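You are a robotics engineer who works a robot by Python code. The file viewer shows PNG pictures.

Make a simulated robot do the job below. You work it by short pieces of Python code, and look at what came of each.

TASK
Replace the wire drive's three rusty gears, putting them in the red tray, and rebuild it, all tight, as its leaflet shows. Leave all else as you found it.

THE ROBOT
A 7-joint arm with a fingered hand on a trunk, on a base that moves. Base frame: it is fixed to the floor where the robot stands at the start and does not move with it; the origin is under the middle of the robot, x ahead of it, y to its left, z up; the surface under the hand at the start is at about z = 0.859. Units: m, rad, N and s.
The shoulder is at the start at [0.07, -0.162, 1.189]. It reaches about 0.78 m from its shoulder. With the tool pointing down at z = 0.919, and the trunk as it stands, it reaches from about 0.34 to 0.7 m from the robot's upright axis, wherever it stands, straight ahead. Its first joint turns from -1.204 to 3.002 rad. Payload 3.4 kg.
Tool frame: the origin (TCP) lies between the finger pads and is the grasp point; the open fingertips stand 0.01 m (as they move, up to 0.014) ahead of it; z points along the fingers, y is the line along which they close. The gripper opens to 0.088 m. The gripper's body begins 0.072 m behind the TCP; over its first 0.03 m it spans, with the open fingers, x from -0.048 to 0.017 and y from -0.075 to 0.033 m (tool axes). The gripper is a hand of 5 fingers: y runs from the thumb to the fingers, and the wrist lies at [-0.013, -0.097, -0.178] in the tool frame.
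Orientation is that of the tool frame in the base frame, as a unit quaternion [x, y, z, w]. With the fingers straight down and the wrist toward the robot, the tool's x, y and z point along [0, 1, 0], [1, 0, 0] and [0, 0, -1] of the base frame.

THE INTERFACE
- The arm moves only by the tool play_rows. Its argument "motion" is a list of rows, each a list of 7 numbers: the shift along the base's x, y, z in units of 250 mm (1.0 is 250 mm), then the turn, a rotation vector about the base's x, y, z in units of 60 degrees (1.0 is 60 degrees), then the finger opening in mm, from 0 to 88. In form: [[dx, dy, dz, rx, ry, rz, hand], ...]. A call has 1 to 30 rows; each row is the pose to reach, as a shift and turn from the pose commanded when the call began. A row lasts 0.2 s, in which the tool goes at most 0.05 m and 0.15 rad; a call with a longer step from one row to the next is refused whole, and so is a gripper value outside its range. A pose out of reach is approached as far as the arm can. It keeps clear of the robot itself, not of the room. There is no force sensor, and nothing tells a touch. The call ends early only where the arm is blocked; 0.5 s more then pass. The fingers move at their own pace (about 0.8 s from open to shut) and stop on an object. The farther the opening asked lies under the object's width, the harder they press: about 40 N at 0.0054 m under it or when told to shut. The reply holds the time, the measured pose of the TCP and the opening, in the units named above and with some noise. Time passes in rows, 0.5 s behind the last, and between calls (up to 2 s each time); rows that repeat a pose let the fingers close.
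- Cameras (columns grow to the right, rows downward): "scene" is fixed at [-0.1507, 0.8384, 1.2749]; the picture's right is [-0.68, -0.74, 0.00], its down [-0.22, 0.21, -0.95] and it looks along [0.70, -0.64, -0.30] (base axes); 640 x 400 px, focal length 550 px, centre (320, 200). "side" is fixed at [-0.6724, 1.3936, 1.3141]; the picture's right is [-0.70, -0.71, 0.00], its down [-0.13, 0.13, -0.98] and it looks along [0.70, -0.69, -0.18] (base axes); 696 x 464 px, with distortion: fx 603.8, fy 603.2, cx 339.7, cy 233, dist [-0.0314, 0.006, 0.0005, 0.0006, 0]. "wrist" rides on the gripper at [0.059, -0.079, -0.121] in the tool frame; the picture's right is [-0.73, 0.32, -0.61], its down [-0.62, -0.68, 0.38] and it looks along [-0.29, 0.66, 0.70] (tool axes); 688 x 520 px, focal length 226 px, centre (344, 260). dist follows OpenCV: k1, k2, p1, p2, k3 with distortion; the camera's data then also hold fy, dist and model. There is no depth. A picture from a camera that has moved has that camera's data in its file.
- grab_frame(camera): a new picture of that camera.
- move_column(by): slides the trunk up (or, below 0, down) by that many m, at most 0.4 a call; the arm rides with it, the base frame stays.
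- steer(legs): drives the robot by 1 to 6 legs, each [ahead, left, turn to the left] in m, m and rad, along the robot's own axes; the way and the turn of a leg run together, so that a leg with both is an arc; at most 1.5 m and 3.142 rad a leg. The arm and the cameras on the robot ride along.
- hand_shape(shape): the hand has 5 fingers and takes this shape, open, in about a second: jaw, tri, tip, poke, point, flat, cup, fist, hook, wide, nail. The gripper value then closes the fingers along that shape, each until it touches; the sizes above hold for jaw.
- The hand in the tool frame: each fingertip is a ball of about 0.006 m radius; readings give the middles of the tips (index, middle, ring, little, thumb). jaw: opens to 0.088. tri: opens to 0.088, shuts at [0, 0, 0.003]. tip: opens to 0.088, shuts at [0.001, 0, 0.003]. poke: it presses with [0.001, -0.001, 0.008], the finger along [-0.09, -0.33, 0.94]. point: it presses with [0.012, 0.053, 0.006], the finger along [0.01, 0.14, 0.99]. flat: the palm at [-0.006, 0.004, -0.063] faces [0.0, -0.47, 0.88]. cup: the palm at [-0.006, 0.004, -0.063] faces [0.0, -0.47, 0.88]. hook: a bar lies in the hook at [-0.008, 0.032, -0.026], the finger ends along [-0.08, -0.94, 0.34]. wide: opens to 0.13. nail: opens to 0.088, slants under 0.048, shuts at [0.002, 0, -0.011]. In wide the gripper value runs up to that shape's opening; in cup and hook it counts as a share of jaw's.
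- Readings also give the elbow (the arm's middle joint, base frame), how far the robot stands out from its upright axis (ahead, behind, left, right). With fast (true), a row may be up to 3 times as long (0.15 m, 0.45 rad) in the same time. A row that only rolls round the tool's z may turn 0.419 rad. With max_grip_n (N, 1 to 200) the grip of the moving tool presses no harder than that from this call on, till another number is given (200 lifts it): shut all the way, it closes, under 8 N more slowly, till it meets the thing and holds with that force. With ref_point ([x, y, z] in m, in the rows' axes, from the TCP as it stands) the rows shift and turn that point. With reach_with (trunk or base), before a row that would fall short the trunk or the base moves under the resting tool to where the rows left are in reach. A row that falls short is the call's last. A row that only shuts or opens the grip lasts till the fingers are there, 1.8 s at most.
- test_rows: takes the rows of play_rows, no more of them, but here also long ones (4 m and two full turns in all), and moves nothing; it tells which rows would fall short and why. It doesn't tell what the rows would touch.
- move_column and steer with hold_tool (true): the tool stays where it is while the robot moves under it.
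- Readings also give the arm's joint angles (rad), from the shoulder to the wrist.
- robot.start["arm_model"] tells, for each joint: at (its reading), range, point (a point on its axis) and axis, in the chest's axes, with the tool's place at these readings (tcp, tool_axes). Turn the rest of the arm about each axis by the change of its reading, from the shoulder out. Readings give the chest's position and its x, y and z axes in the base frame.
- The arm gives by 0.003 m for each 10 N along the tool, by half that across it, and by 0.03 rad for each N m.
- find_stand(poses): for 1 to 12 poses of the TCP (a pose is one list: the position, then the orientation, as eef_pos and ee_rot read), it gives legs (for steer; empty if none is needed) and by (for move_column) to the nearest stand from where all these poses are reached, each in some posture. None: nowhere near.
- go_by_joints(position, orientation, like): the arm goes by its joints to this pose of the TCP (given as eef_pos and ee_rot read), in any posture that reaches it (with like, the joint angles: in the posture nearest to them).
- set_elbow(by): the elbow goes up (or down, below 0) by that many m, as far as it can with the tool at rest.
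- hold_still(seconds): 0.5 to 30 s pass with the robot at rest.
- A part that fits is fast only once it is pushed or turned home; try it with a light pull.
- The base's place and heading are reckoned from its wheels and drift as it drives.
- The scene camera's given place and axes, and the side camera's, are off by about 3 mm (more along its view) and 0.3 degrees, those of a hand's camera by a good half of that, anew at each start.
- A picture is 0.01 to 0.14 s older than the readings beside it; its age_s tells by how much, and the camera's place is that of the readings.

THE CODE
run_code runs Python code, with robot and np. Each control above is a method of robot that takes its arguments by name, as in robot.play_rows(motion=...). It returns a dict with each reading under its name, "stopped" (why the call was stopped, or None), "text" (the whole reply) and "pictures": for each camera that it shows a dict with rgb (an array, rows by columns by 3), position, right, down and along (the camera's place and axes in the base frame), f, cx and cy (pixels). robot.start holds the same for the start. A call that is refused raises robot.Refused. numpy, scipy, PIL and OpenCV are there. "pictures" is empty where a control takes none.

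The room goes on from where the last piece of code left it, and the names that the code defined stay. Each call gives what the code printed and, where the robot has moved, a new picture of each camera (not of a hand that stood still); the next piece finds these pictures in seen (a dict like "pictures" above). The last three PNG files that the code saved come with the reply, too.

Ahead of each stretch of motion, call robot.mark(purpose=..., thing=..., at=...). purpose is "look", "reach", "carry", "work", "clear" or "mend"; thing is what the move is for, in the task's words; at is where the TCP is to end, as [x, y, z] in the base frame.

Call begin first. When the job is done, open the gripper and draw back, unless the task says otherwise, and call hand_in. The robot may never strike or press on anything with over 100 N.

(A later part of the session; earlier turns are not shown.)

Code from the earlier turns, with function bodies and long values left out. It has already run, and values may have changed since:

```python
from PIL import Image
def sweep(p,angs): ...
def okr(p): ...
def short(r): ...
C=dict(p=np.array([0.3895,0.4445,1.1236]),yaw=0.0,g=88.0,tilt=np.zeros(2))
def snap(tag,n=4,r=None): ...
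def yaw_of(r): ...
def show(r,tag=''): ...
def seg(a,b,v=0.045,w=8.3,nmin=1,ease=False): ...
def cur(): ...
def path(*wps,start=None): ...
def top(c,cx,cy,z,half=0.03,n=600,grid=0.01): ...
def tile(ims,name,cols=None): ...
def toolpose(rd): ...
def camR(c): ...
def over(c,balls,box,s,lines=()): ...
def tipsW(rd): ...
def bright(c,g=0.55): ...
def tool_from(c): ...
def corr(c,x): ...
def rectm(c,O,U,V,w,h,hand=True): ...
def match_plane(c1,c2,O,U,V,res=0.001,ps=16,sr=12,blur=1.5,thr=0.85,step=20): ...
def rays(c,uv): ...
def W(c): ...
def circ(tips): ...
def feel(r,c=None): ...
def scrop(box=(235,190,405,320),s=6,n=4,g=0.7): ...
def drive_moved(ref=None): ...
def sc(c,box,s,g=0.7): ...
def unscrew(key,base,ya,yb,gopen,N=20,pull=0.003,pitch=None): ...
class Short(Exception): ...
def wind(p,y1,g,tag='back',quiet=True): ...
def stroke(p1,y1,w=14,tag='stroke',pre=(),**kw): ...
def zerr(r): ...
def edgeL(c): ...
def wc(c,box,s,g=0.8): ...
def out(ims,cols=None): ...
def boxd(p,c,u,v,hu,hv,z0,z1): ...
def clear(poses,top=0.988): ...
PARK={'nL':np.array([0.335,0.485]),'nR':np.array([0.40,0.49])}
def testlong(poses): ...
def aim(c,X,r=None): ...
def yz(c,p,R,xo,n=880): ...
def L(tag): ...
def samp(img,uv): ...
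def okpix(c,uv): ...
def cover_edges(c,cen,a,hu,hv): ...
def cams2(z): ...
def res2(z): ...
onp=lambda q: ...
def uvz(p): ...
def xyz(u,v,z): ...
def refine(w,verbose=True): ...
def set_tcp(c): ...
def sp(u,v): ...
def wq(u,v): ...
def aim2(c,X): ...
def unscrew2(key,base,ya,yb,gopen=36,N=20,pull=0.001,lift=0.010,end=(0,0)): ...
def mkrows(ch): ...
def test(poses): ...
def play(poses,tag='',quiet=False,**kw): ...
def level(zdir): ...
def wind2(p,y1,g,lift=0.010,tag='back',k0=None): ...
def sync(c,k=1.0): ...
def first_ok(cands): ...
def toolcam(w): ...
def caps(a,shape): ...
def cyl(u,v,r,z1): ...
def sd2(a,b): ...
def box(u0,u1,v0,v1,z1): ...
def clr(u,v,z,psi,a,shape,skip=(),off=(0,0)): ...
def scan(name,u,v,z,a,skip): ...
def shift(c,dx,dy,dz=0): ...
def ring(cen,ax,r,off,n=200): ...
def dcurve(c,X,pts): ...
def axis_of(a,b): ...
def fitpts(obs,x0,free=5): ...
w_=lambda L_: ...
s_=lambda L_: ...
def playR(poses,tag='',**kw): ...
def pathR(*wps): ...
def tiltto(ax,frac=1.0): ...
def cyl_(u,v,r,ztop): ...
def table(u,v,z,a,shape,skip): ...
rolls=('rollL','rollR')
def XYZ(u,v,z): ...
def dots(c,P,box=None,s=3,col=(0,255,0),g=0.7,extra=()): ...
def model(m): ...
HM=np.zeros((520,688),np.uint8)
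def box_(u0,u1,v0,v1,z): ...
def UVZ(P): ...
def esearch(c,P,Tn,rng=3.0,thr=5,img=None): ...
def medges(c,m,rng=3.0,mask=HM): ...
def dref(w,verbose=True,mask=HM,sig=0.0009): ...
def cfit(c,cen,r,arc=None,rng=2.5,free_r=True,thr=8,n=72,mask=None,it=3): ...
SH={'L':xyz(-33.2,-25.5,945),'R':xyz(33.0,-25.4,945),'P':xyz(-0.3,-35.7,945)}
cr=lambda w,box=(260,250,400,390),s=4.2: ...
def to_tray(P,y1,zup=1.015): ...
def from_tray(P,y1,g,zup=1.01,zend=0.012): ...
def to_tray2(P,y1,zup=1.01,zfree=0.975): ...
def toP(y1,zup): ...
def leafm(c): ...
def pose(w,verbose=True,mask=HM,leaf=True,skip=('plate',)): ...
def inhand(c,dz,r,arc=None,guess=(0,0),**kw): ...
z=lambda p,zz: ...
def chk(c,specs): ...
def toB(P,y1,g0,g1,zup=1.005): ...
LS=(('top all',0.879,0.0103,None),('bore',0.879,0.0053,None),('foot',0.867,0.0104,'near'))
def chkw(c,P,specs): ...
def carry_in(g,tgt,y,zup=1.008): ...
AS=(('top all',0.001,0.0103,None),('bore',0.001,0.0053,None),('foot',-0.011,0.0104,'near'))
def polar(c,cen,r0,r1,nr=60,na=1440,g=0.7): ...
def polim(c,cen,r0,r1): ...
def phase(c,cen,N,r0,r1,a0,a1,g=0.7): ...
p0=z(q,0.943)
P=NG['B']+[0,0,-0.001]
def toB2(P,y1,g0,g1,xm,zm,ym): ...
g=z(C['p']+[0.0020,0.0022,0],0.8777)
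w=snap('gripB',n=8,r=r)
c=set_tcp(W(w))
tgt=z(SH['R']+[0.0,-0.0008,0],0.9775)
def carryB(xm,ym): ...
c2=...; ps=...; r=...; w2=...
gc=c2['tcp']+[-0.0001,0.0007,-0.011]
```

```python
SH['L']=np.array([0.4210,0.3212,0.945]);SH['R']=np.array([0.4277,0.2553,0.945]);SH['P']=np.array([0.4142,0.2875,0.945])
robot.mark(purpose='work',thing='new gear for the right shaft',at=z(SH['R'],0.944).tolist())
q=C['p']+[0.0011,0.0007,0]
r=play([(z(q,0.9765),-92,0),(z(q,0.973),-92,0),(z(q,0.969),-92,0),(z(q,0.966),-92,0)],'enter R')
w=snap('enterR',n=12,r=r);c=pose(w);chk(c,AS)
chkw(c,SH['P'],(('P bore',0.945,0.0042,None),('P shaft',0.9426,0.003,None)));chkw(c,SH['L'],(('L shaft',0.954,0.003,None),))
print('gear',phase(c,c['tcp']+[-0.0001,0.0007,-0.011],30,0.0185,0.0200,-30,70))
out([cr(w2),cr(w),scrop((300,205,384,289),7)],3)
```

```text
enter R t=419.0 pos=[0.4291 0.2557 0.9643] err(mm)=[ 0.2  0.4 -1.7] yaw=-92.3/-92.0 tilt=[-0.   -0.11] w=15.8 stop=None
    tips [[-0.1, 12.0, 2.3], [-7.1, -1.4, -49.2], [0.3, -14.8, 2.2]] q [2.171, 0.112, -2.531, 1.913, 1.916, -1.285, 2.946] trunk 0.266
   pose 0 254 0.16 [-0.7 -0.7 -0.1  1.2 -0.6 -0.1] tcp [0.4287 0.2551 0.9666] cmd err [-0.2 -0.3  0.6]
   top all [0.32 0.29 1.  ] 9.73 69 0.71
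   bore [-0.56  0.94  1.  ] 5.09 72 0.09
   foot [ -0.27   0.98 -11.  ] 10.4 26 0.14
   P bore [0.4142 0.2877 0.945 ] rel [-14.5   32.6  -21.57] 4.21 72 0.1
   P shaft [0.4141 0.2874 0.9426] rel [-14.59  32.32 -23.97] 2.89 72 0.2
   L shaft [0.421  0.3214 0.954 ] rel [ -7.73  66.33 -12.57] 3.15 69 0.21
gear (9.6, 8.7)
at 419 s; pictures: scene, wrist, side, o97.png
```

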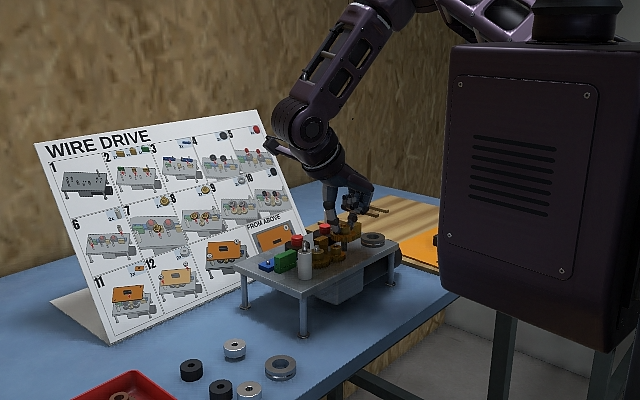

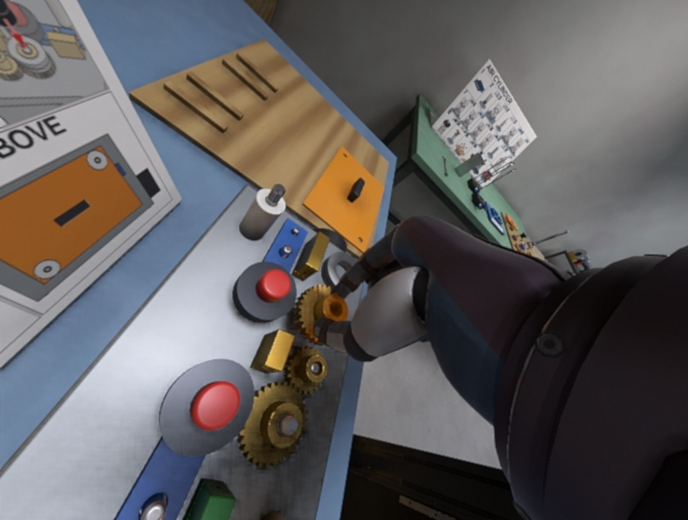

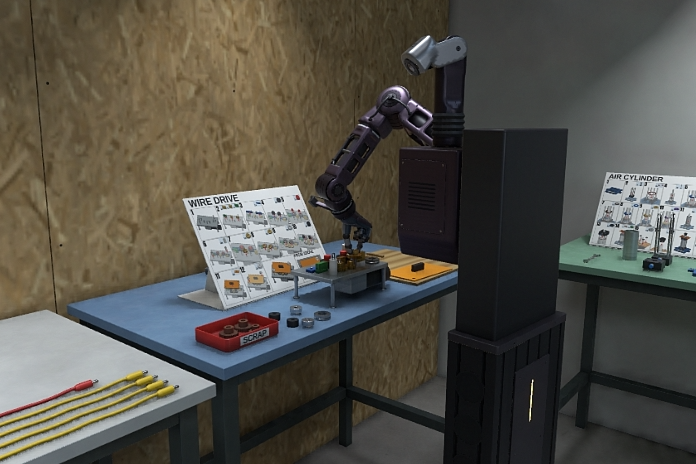

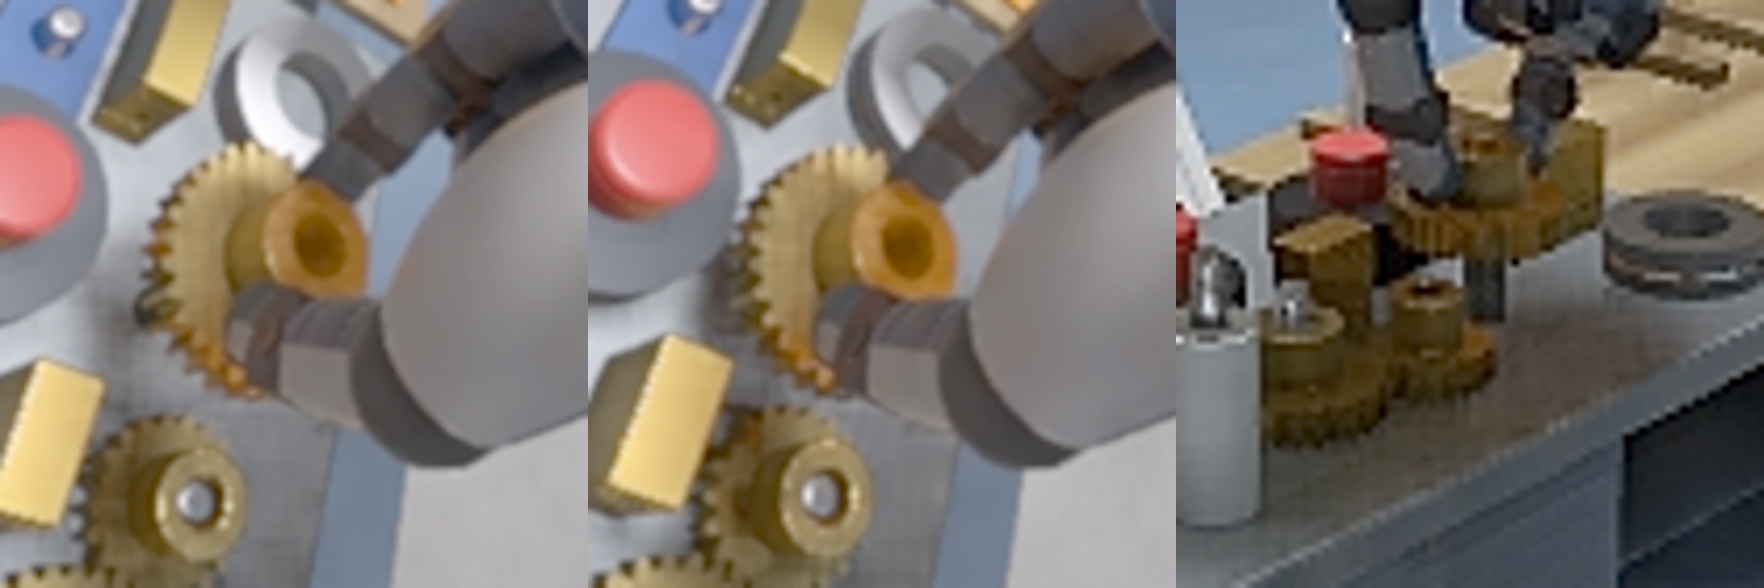

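```python
q=q+[-0.0005,-0.0005,0]
r=play([(z(q,0.9655),-92,0),(z(q,0.964),-92,0),(z(q,0.9625),-92.5,0),(z(q,0.9605),-93,0)],'enter R2')
w=snap('enterR2',n=12,r=r);c=pose(w);chk(c,AS)
print('gear',phase(c,c['tcp']+[-0.0002,0.0008,-0.011],30,0.0185,0.0200,-30,70))
if c['tcp'][2]<0.9618:
    r=play([(z(q,0.9565),-92.5,0),(z(q,0.953),-92.5,0),(z(q,0.9505),-92.5,0),(z(q,0.948),-92.5,0)],'mesh R')
    w=snap('meshR',n=8,r=r);c=pose(w);chk(c,AS)
    if c['tcp'][2]<0.9492:
        r=play([(z(q,0.945),-92.5,0),(z(q,0.9425),-92.5,0),(z(q,0.9405),-92.5,0)],'seat R')
        w=snap('seatR',n=8,r=r);c=pose(w);chk(c,AS)
        chkw(c,SH['R'],(('top',0.945,0.0103,None),('foot',0.933,0.0104,'near'),('shaft',0.954,0.003,None)))
out([cr(L('enterR2')),cr(w),scrop((300,205,384,289),7)],3)
```

```text
enter R2 t=420.3 pos=[0.4286 0.2551 0.9599] err(mm)=[ 0.2  0.3 -0.6] yaw=-93.1/-93.0 tilt=[-0.   -0.11] w=16.5 stop=None
    tips [[-0.1, 12.0, 2.3], [-7.1, -1.4, -49.2], [0.3, -14.8, 2.2]] q [2.155, 0.11, -2.534, 1.906, 1.913, -1.279, 2.958] trunk 0.266
   pose 0 246 0.17 [ 0.6 -1.   0.2  0.8 -0.1 -0. ] tcp [0.4284 0.2545 0.9602] cmd err [-0.1 -0.3 -0.3]
   top all [-0.34  1.27  1.  ] 10.33 60 0.28
   bore [-0.43  0.99  1.  ] 5.11 72 0.11
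   foot [ -0.47   1.22 -11.  ] 10.4 27 0.09
gear (9.5, 10.0)
mesh R t=421.5 pos=[0.4282 0.256  0.948 ] err(mm)=[-0.2  1.2  0. ] yaw=-93.1/-92.5 tilt=[-0.   -0.11] w=16.5 stop=None
    tips [[-0.1, 12.0, 2.3], [-7.1, -1.4, -49.2], [0.3, -14.8, 2.2]] q [2.124, 0.098, -2.545, 1.897, 1.895, -1.264, 2.979] trunk 0.266
   pose 0 236 0.17 [ 0.2  0.1 -0.4  1.1 -0.3 -0.4] tcp [0.4281 0.2549 0.9481] cmd err [-0.4  0.1  0.1]
   top all [-0.1   0.48  1.  ] 10.07 67 0.51
   bore [0.11 0.84 1.  ] 4.76 60 0.22
   foot [ -0.42   0.67 -11.  ] 10.4 35 0.11
seat R t=422.3 pos=[0.428  0.2547 0.9436] err(mm)=[-0.4 -0.1  3.1] yaw=-93.0/-92.5 tilt=[-0.23 -0.11] w=16.4 stop=None
    tips [[-0.1, 12.0, 2.3], [-7.1, -1.4, -49.2], [0.3, -14.8, 2.2]] q [2.11, 0.096, -2.55, 1.894, 1.883, -1.257, 2.988] trunk 0.266
   pose 0 235 0.2 [ 0.6 -0.5  0.2  1.5  0.  -0.3] tcp [0.4282 0.2547 0.9434] cmd err [-0.3 -0.1  2.9]
   top all [-0.76 -0.28  1.  ] 10.27 68 0.49
   bore [-0.12 -0.3   1.  ] 5.55 70 0.28
   foot [ -0.81   0.42 -11.  ] 10.4 28 0.13
   top [0.4277 0.2548 0.945 ] rel [-0.48  0.13  1.59] 10.24 68 0.49
   foot [0.4276 0.2554 0.933 ] rel [ -0.56   0.66 -10.41] 10.4 31 0.15
   shaft [0.4274 0.2552 0.954 ] rel [-0.72  0.53 10.59] 3.04 69 0.08
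at 422 s; pictures: scene, wrist, side, o98.png
```

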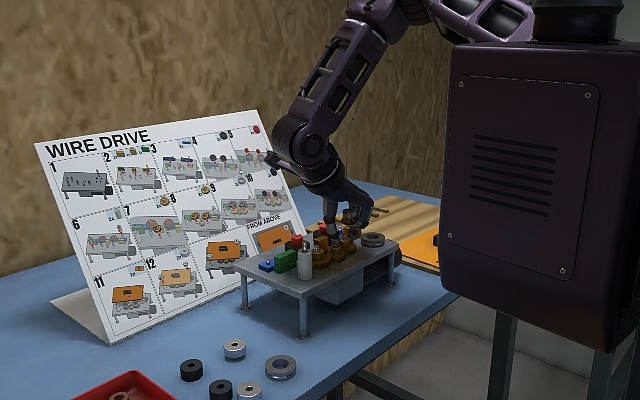

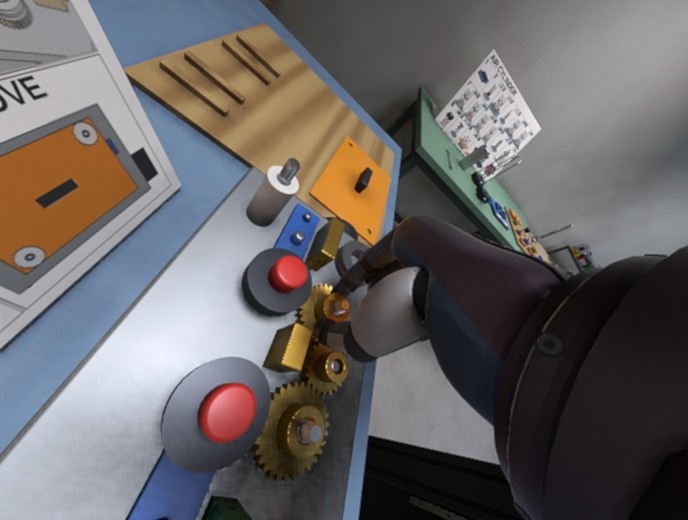

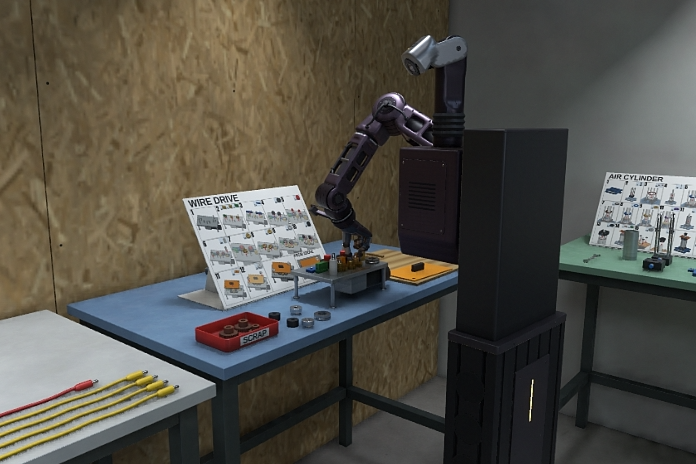

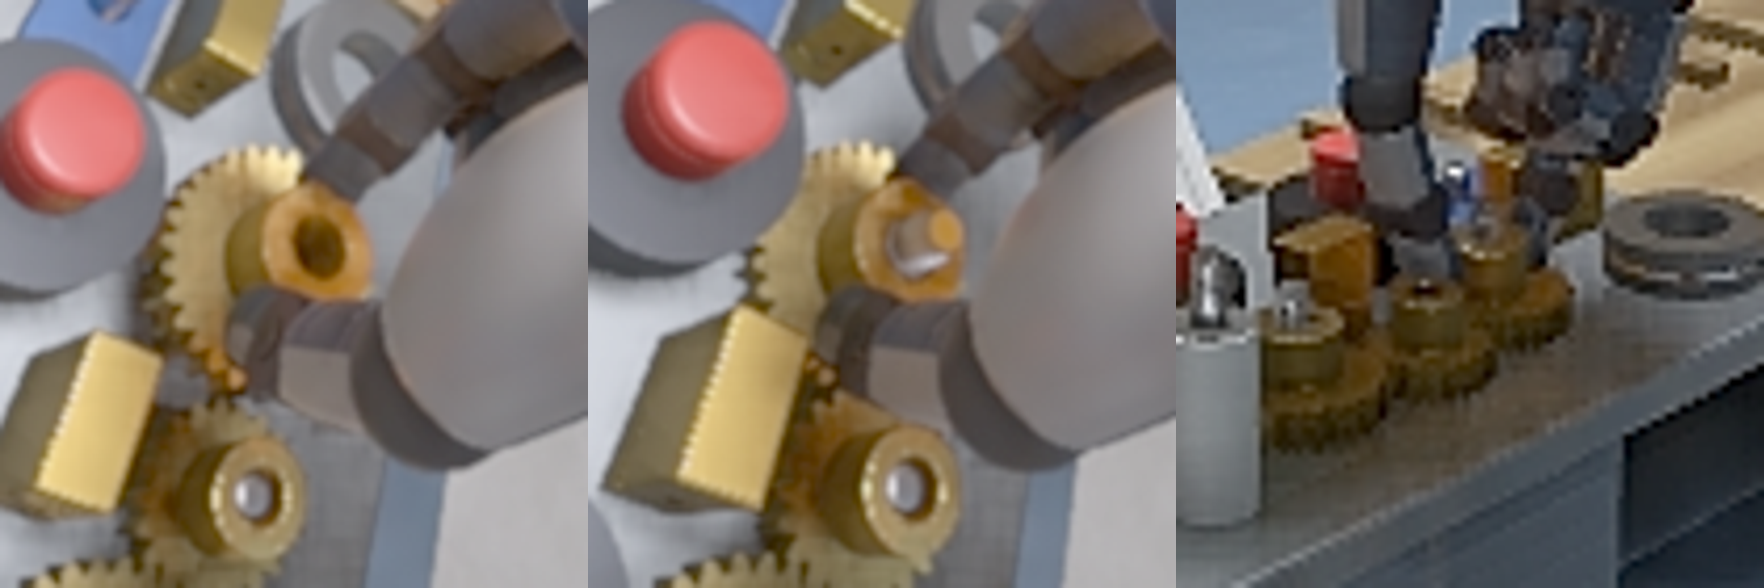

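```python
cc=pose(L('overR'),False)
for nm,zz,r_,arc in(('top',0.937,0.0201,'far'),('bore',0.937,0.0106,None),('foot',0.925,0.0201,'near')):
    p,rr,E,res=cfit(cc,z(PARK['rL'],zz),r_,arc,rng=3,free_r=arc is None,mask=HM if nm=='top' else None);print(nm,np.round(p,4),round(rr*1000,2),len(E),round(res,2))
print(PARK['rL'])
for a in(27,29,31): print(a,[ (psi,clr(88,-42,934.5,psi,a,'tip',rolls+('park',))) for psi in(-80,-76,-70)])
for a in(24,26,28): print(a,[ (psi,clr(-33.2,-25.5,943,psi,a,'tip',rolls+('park','hubL','shL'))) for psi in(-80,-78,-76,-74,-72)])
print(L('downRL')['cmd'],L('downRL')['read']['fingertips'])
out([top(bright(cc,0.7),*PARK['rL'],0.937,0.03,700)])
```

```text
top [0.4139 0.1957 0.937 ] 20.1 6 0.19
bore [0.4167 0.1987 0.937 ] 10.57 69 0.11
foot [0.4159 0.198  0.925 ] 20.1 33 0.27
[0.4169 0.199 ]
27 [(-80, (12.6, 'hubR')), (-76, (14.3, 'hubR')), (-70, (17.2, 'hubR'))]
29 [(-80, (11.3, 'hubR')), (-76, (13.2, 'hubR')), (-70, (16.4, 'hubR'))]
31 [(-80, (10.2, 'hubR')), (-76, (12.2, 'hubR')), (-70, (15.6, 'hubR'))]
24 [(-80, (0.3, 'pin')), (-78, (1.3, 'pin')), (-76, (2.1, 'gC')), (-74, (1.0, 'gC')), (-72, (-0.1, 'gC'))]
26 [(-80, (-0.0, 'pin')), (-78, (1.0, 'pin')), (-76, (1.9, 'gC')), (-74, (0.7, 'gC')), (-72, (-0.4, 'gC'))]
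28 [(-80, (-0.3, 'pin')), (-78, (0.7, 'pin')), (-76, (1.0, 'spL')), (-74, (0.2, 'spL')), (-72, (-0.7, 'gC'))]
(array([0.4217, 0.3211, 0.9433]), -76.0, 42.0) [[-0.0001, 0.0274, 0.0027], [-0.0078, -0.0027, -0.0386], [-0.0215, -0.0065, -0.0465], [-0.0298, -0.0069, -0.0522], [-0.0001, -0.0282, 0.003]]
at 422 s; pictures: o99.png
```

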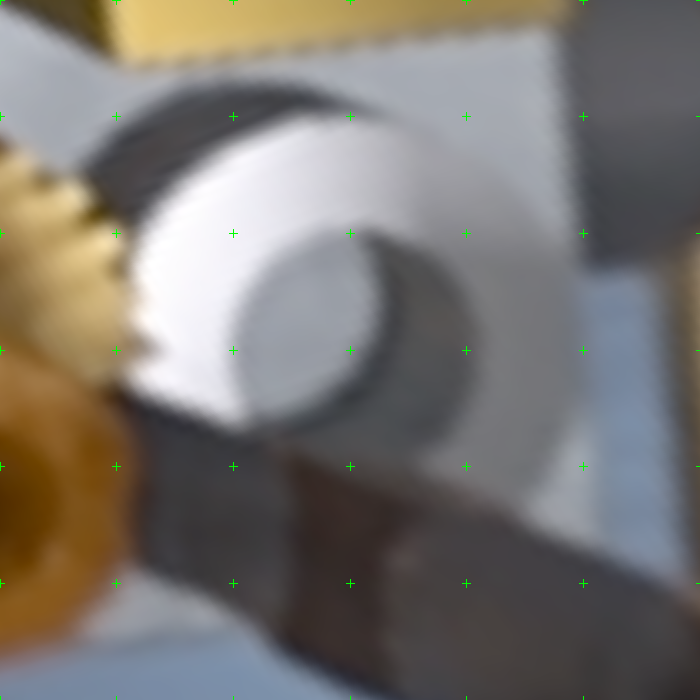

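```python
p0=z(q,0.9435);RL=np.array([0.4166,0.1986,0.9345])
robot.mark(purpose='clear',thing='new gear for the right shaft',at=(p0+[0,0,0.025]).tolist())
ps=path((p0+[0,0,0.010],-92.5,24),(p0+[0,0,0.024],-92.5,26),(z(p0+[-0.003,-0.02,0],0.971),-86,36),(z(RL+[0,0.006,0],0.965),-78,46),(z(RL,0.952),-76,47),(z(RL,0.948),-76,47),start=(p0,-92.5,24))
t=test(ps);print(t)
if not t:
    play([(p0,-92.5,24)],'open',quiet=True)
    robot.mark(purpose='reach',thing='left drive roll',at=RL.tolist())
    r=play(ps,'above rL');w=snap('aboveRL2',n=12,r=r);c=pose(w)
    chkw(c,RL,(('bore',0.937,0.0106,None),('top',0.937,0.0201,None),('foot',0.925,0.0201,'near')))
    chkw(c,SH['R'],(('top',0.945,0.0103,None),('foot',0.933,0.0104,'near'),('shaft',0.954,0.003,None)))
    out([Image.fromarray(bright(w,0.7)['rgb']).crop((100,270,380,520)).resize((1008,900),Image.BICUBIC),scrop((290,200,384,300),8)],2)
```

```text
None
above rL t=424.8 pos=[0.4163 0.1983 0.9476] err(mm)=[-0.3 -0.3 -0.4] yaw=-76.2/-76.0 tilt=[-0.06 -0.47] w=45.9 stop=None
    tips [[-0.3, 29.5, 3.3], [-7.4, -3.4, -40.0], [0.1, -29.9, 1.7]] q [2.145, 0.347, -2.562, 2.149, 1.499, -1.285, 2.908] trunk 0.266
   pose 0 152 0.22 [ 0.4 -1.4 -0.8 -0.7 -0.4  0. ] tcp [0.4161 0.1976 0.9486] cmd err [-0.5 -1.   0.6]
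   bore [0.4166 0.1987 0.937 ] rel [  0.51   1.16 -11.64] 10.51 72 0.09
   top [0.4162 0.1985 0.937 ] rel [  0.13   0.92 -11.64] 20.31 65 0.21
   foot [0.4162 0.198  0.925 ] rel [  0.13   0.47 -23.64] 20.1 34 0.26
   top [0.4277 0.256  0.945 ] rel [11.58 58.42 -3.64] 9.96 72 0.19
   foot [0.4273 0.2557 0.933 ] rel [ 11.25  58.17 -15.64] 10.4 40 0.09
   shaft [0.4275 0.2556 0.954 ] rel [11.4  58.06  5.36] 3.0 72 0.13
at 425 s; pictures: scene, wrist, side
```

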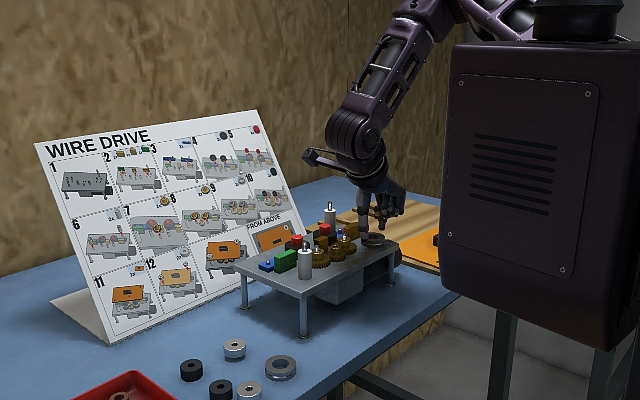

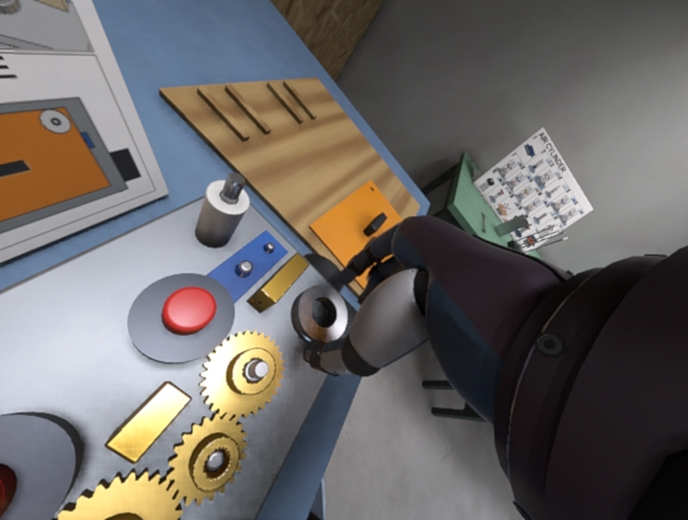

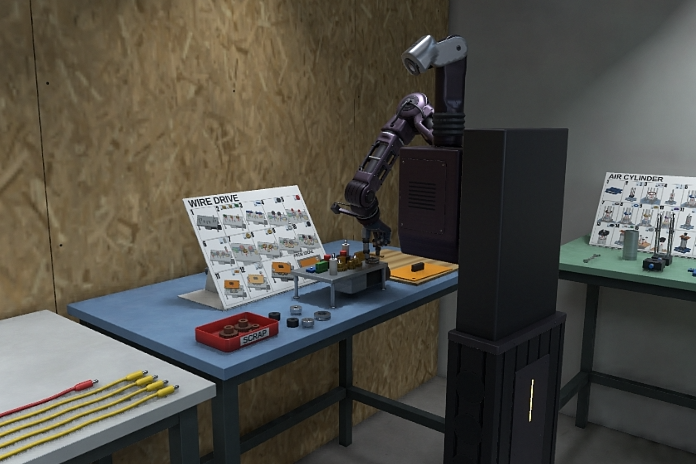

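```python
g=z(RL+[0.0002,0.0003,0],0.934)
r=play([(g+[0,0,0.006],-76,44),(g,-76,44),(g,-76,0)],'grip rL',max_grip_n=7)
w=snap('gripRL2',n=12,r=r);c=pose(w)
chkw(c,RL,(('bore',0.937,0.0106,None),('top',0.937,0.0201,None),('foot',0.925,0.0201,'near')))
tgt=z(SH['L']+[-0.0001,-0.0007,0],0.9565)
if 0.032<r['width']<0.041:
    ps=path((g+[0,0,0.005],-76,0),(g+[0,0.001,0.018],-76,0),(z(g+[0,0.012,0],0.968),-76,0),(z(g+[0.001,0.035,0],0.973),-76,0),(z(tgt+[0,-0.012,0],0.973),-76,0,0.028),(z(tgt+[0,-0.001,0],0.969),-76,0),(z(tgt,0.962),-76,0),(z(tgt,0.958),-76,0),(tgt,-76,0))
    t=test(ps);print(t)
    if not t:
        robot.mark(purpose='carry',thing='left drive roll',at=z(SH['L'],0.9425).tolist())
        r=play(ps,'over hub L');w2=snap('overHL',n=12,r=r);c2=pose(w2)
        out([cr(w),cr(w2),scrop((280,205,364,289),7)],3)
```

```text
grip rL t=426.9 pos=[0.4154 0.1989 0.9347] err(mm)=[-1.4  0.   0.7] yaw=-76.1/-76.0 tilt=[-0.09 -0.24] w=35.0 stop=None
    tips [[-0.4, 22.8, 2.1], [-6.9, -3.2, -43.8], [0.2, -24.5, 1.8]] q [2.107, 0.335, -2.569, 2.138, 1.471, -1.279, 2.936] trunk 0.266
   pose 0 148 0.21 [ 1.3 -0.1  0.4 -0.1 -0.3 -0.5] tcp [0.4159 0.1986 0.9357] cmd err [-0.9 -0.3  1.7]
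   bore [0.4164 0.1986 0.937 ] rel [0.5  0.09 1.26] 10.61 72 0.08
   top [0.4173 0.1988 0.937 ] rel [1.35 0.25 1.26] 19.43 61 0.32
   foot [0.4161 0.1983 0.925 ] rel [  0.23  -0.24 -10.74] 20.1 31 0.09
None
over hub L t=429.6 pos=[0.421  0.3231 0.9582] err(mm)=[0.1 2.6 1.7] yaw=-76.1/-76.0 tilt=[-0.07 -0.35] w=34.9 stop=None
    tips [[-0.4, 22.8, 2.1], [-6.6, -1.9, -48.8], [0.2, -24.5, 1.8]] q [2.14, -0.028, -2.423, 1.93, 1.82, -1.272, 2.922] trunk 0.266
   pose 93 286 0.28 [ 0.3  0.4 -0.3  0.3  1.5  0.9] tcp [0.4214 0.3212 0.957 ] cmd err [0.5 0.7 0.5]
at 430 s; pictures: scene, wrist, side, o101.png
```

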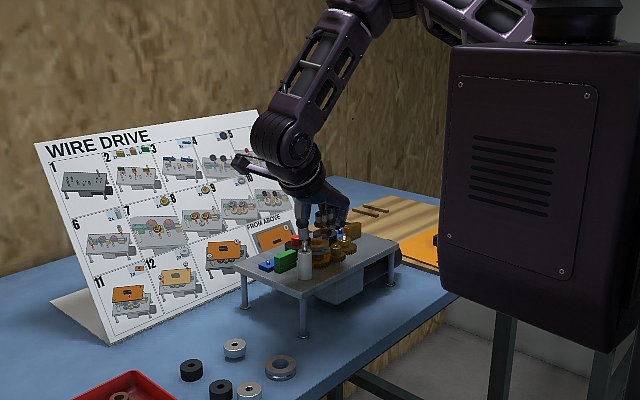

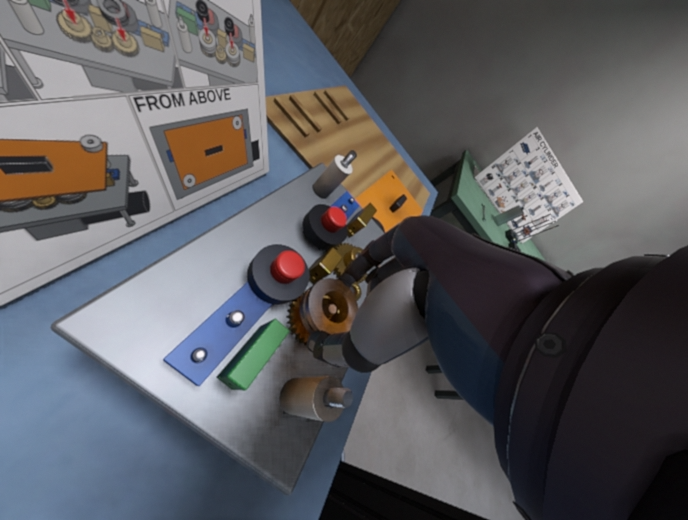

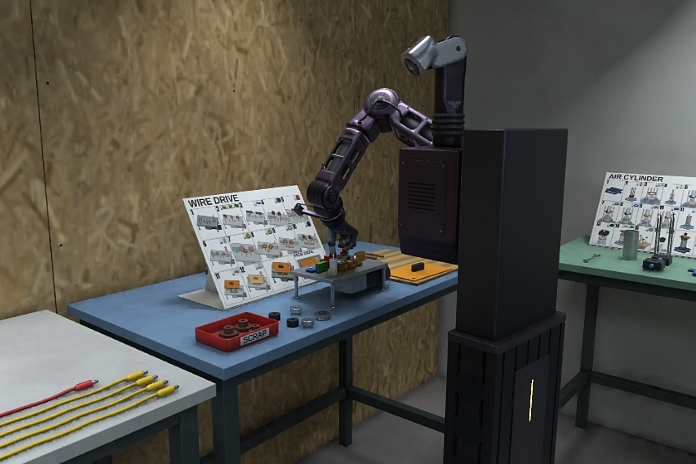

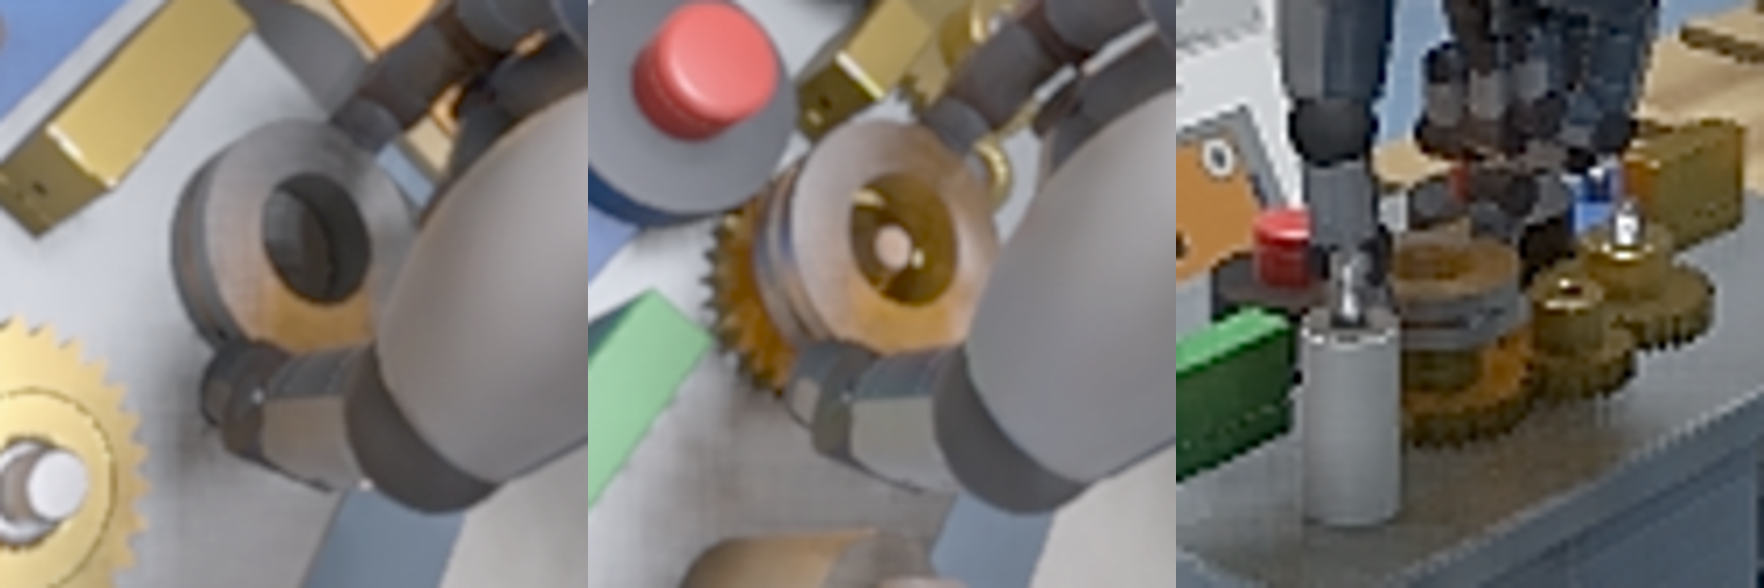

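```python
RS=lambda dz:(('bore',dz,0.0106,None),('top',dz,0.0201,None),('foot',dz-0.012,0.0201,'near'))
cg=pose(L('gripRL2'),False)
chk(cg,RS(0.0015));chk(c2,RS(0.0015))
chkw(c2,SH['L'],(('shaft',0.954,0.003,None),))
for t in('seatL','gripRL','downRL'):
    cc=pose(L(t));chkw(cc,SH['L'],(('shaft',0.954,0.003,None),('bore',0.945,0.0105,None)))
    if t!='seatL':chkw(cc,SH['L'],(('roll',0.945,0.0201,None),))
out([top(bright(c2,0.6),*SH['L'][:2],c2['tcp'][2]+0.0015,0.025,800),top(bright(c2,0.6),*SH['L'][:2],0.954,0.025,800)],2)
```

```text
bore [0.57 0.26 1.5 ] 10.59 72 0.09
   top [0.61 0.44 1.5 ] 20.01 49 0.15
   foot [  0.21  -0.07 -10.5 ] 20.1 28 0.07
   bore [0.55 0.32 1.5 ] 10.61 71 0.1
   top [0.97 0.52 1.5 ] 19.91 48 0.18
   foot [  0.33   0.72 -10.5 ] 20.1 22 0.22
   shaft [0.4212 0.3212 0.954 ] rel [-0.23  0.03 -3.03] 3.27 72 0.1
   pose 76 271 0.29 [-0.2 -0.6  0.7 -0.1  1.   0.6] tcp [0.4205 0.32   0.9433] cmd err [-0.3  0.2  3.1]
   shaft [0.4207 0.3209 0.954 ] rel [ 0.14  0.88 10.66] 3.36 71 0.15
   bore [0.421  0.3206 0.945 ] rel [0.42 0.54 1.66] 10.3 61 0.28
   pose 75 267 0.28 [0.4 0.6 0.6 0.7 2.6 1.2] tcp [0.4213 0.3213 0.9426] cmd err [0.2 0.8 0.2]
   shaft [0.421  0.3211 0.954 ] rel [-0.33 -0.22 11.36] 3.05 72 0.28
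   bore [0.4213 0.3213 0.945 ] rel [ 0.04 -0.06  2.36] 10.54 72 0.11
   roll [0.4212 0.3212 0.945 ] rel [-0.04 -0.14  2.36] 20.33 52 0.18
   pose 77 263 0.28 [-0.5 -0.1  0.5  0.3  0.9  2. ] tcp [0.4219 0.3221 0.9432] cmd err [ 0.2  0.9 -0.1]
   shaft [0.4211 0.3211 0.954 ] rel [-0.81 -0.94 10.81] 3.01 72 0.18
   bore [0.4214 0.321  0.945 ] rel [-0.49 -1.06  1.81] 10.54 72 0.11
   roll [0.4214 0.3209 0.945 ] rel [-0.46 -1.11  1.81] 20.25 51 0.14
at 430 s; pictures: o102.png
```

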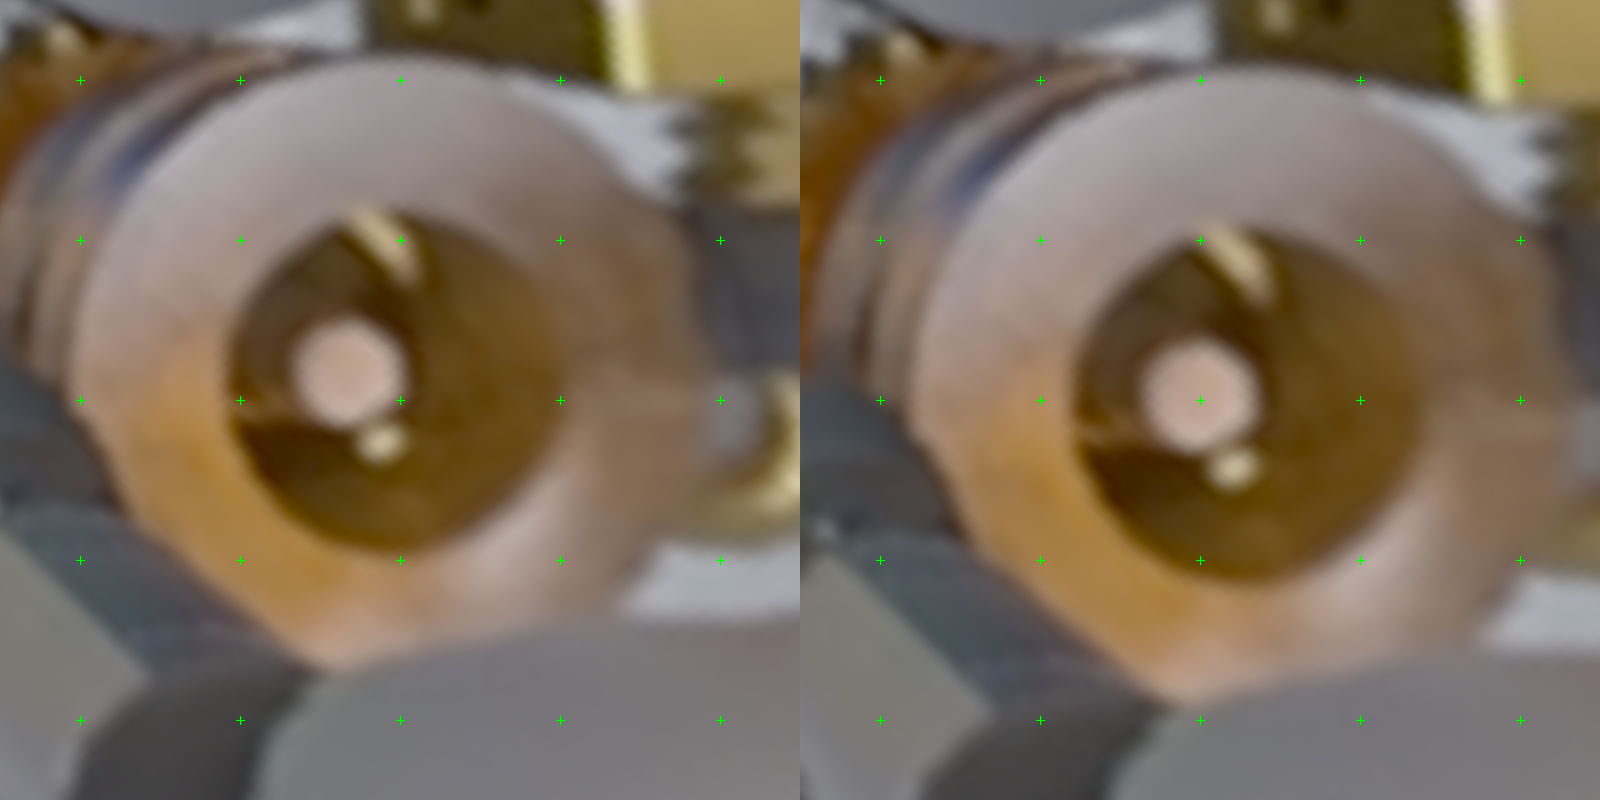

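```python
robot.mark(purpose='work',thing='left drive roll',at=z(SH['L'],0.943).tolist())
q=C['p']+[-0.0004,-0.0003,0]
r=play([(z(q,0.956),-76,0),(z(q,0.9548),-76,0),(z(q,0.9535),-76,0),(z(q,0.952),-76,0)],'enter HL')
w=snap('enterHL',n=12,r=r);c=pose(w);chk(c,RS(0.0015));chkw(c,SH['L'],(('shaft',0.954,0.003,None),))
out([cr(w2),cr(w),scrop((280,205,364,289),7)],3)
```

```text
enter HL t=430.9 pos=[0.4198 0.3202 0.9521] err(mm)=[-0.7  0.   0.1] yaw=-76.1/-76.0 tilt=[-0.07 -0.35] w=34.9 stop=None
    tips [[-0.4, 22.8, 2.1], [-6.6, -1.9, -48.8], [0.2, -24.5, 1.8]] q [2.114, -0.012, -2.409, 1.934, 1.792, -1.293, 2.941] trunk 0.266
   pose 93 283 0.28 [-0.1  0.3  0.9  2.1  1.9  1.7] tcp [0.4203 0.32   0.9524] cmd err [-0.2 -0.2  0.4]
   bore [0.52 0.43 1.5 ] 10.61 70 0.06
   top [0.68 0.5  1.5 ] 20.04 45 0.14
   foot [  0.38   0.59 -10.5 ] 20.1 22 0.11
   shaft [0.4211 0.3212 0.954 ] rel [0.75 1.24 1.61] 3.22 72 0.04
at 431 s; pictures: scene, wrist, side, o103.png
```

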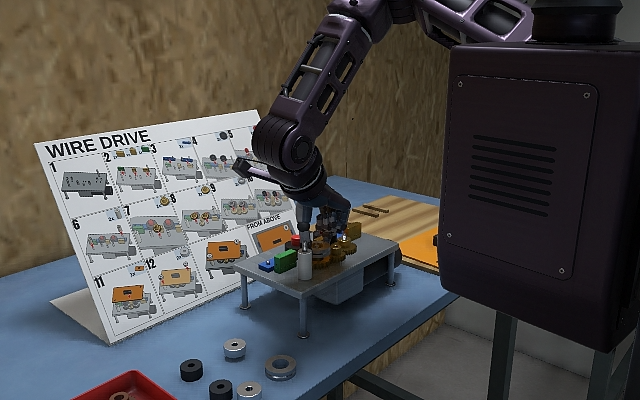

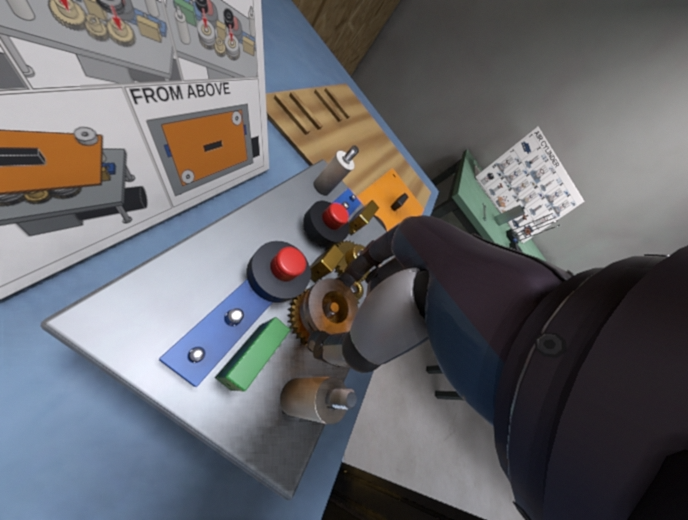

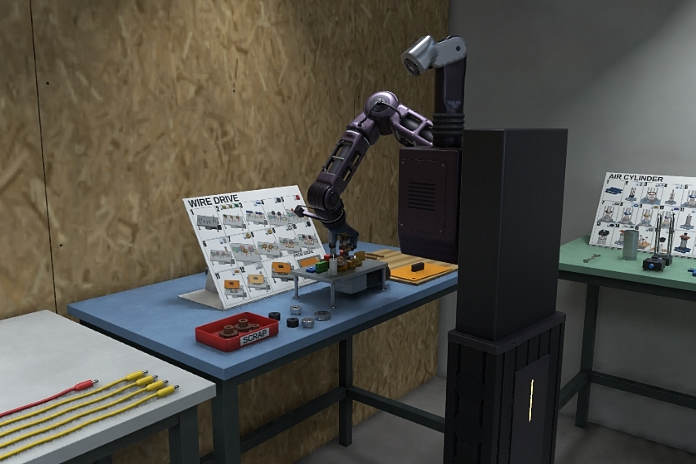

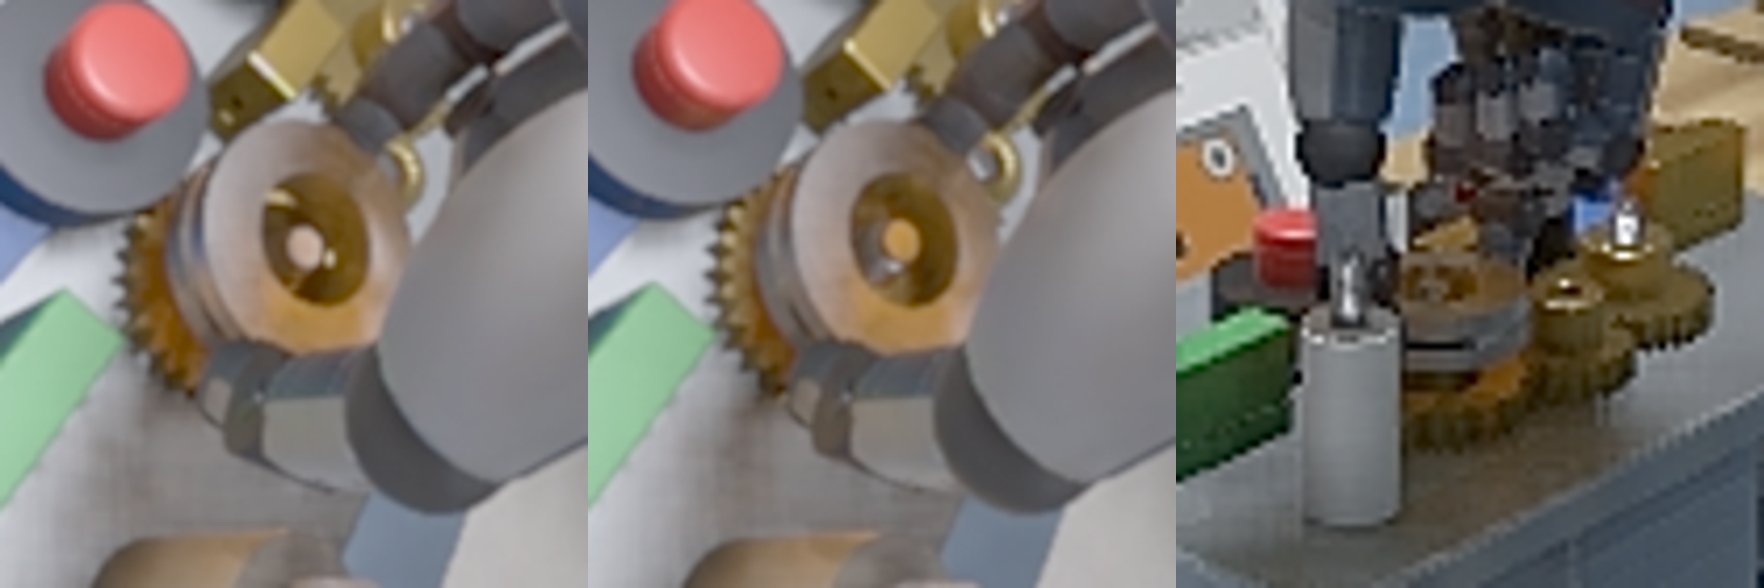

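```python
q=q+[0.0002,0.0002,0]
r=play([(z(q,zz),-76,0) for zz in(0.949,0.946,0.9435,0.9412)],'seat HL')
w=snap('seatHL',n=12,r=r);c=pose(w);chk(c,RS(0.0015));chkw(c,SH['L'],(('shaft',0.954,0.003,None),('bore',0.945,0.0105,None),('roll',0.945,0.0201,None)))
out([cr(L('gripRL')),cr(w),scrop((280,205,364,289),7)],3)
```

```text
seat HL t=432.0 pos=[0.4194 0.3213 0.9424] err(mm)=[-1.3  0.9  1.2] yaw=-76.1/-76.0 tilt=[-0.19 -0.37] w=35.0 stop=None
    tips [[-0.4, 22.8, 2.1], [-6.6, -1.9, -48.8], [0.2, -24.5, 1.8]] q [2.087, -0.023, -2.419, 1.925, 1.775, -1.283, 2.958] trunk 0.266
   pose 70 269 0.28 [-0.4 -0.6 -1.5 -0.1  2.6  1.6] tcp [0.4203 0.3204 0.9427] cmd err [-0.4  0.   1.5]
   bore [0.42 0.18 1.5 ] 11.01 72 0.08
   top [0.45 0.03 1.5 ] 20.34 46 0.12
   foot [ -0.53   1.72 -10.5 ] 20.1 24 0.43
   shaft [0.4213 0.3211 0.954 ] rel [ 0.97  0.67 11.32] 2.88 69 0.15
   bore [0.421  0.3212 0.945 ] rel [0.68 0.77 2.32] 10.93 72 0.08
   roll [0.421 0.321 0.945] rel [0.7  0.63 2.32] 20.2 48 0.12
at 432 s; pictures: scene, wrist, side, o104.png
```

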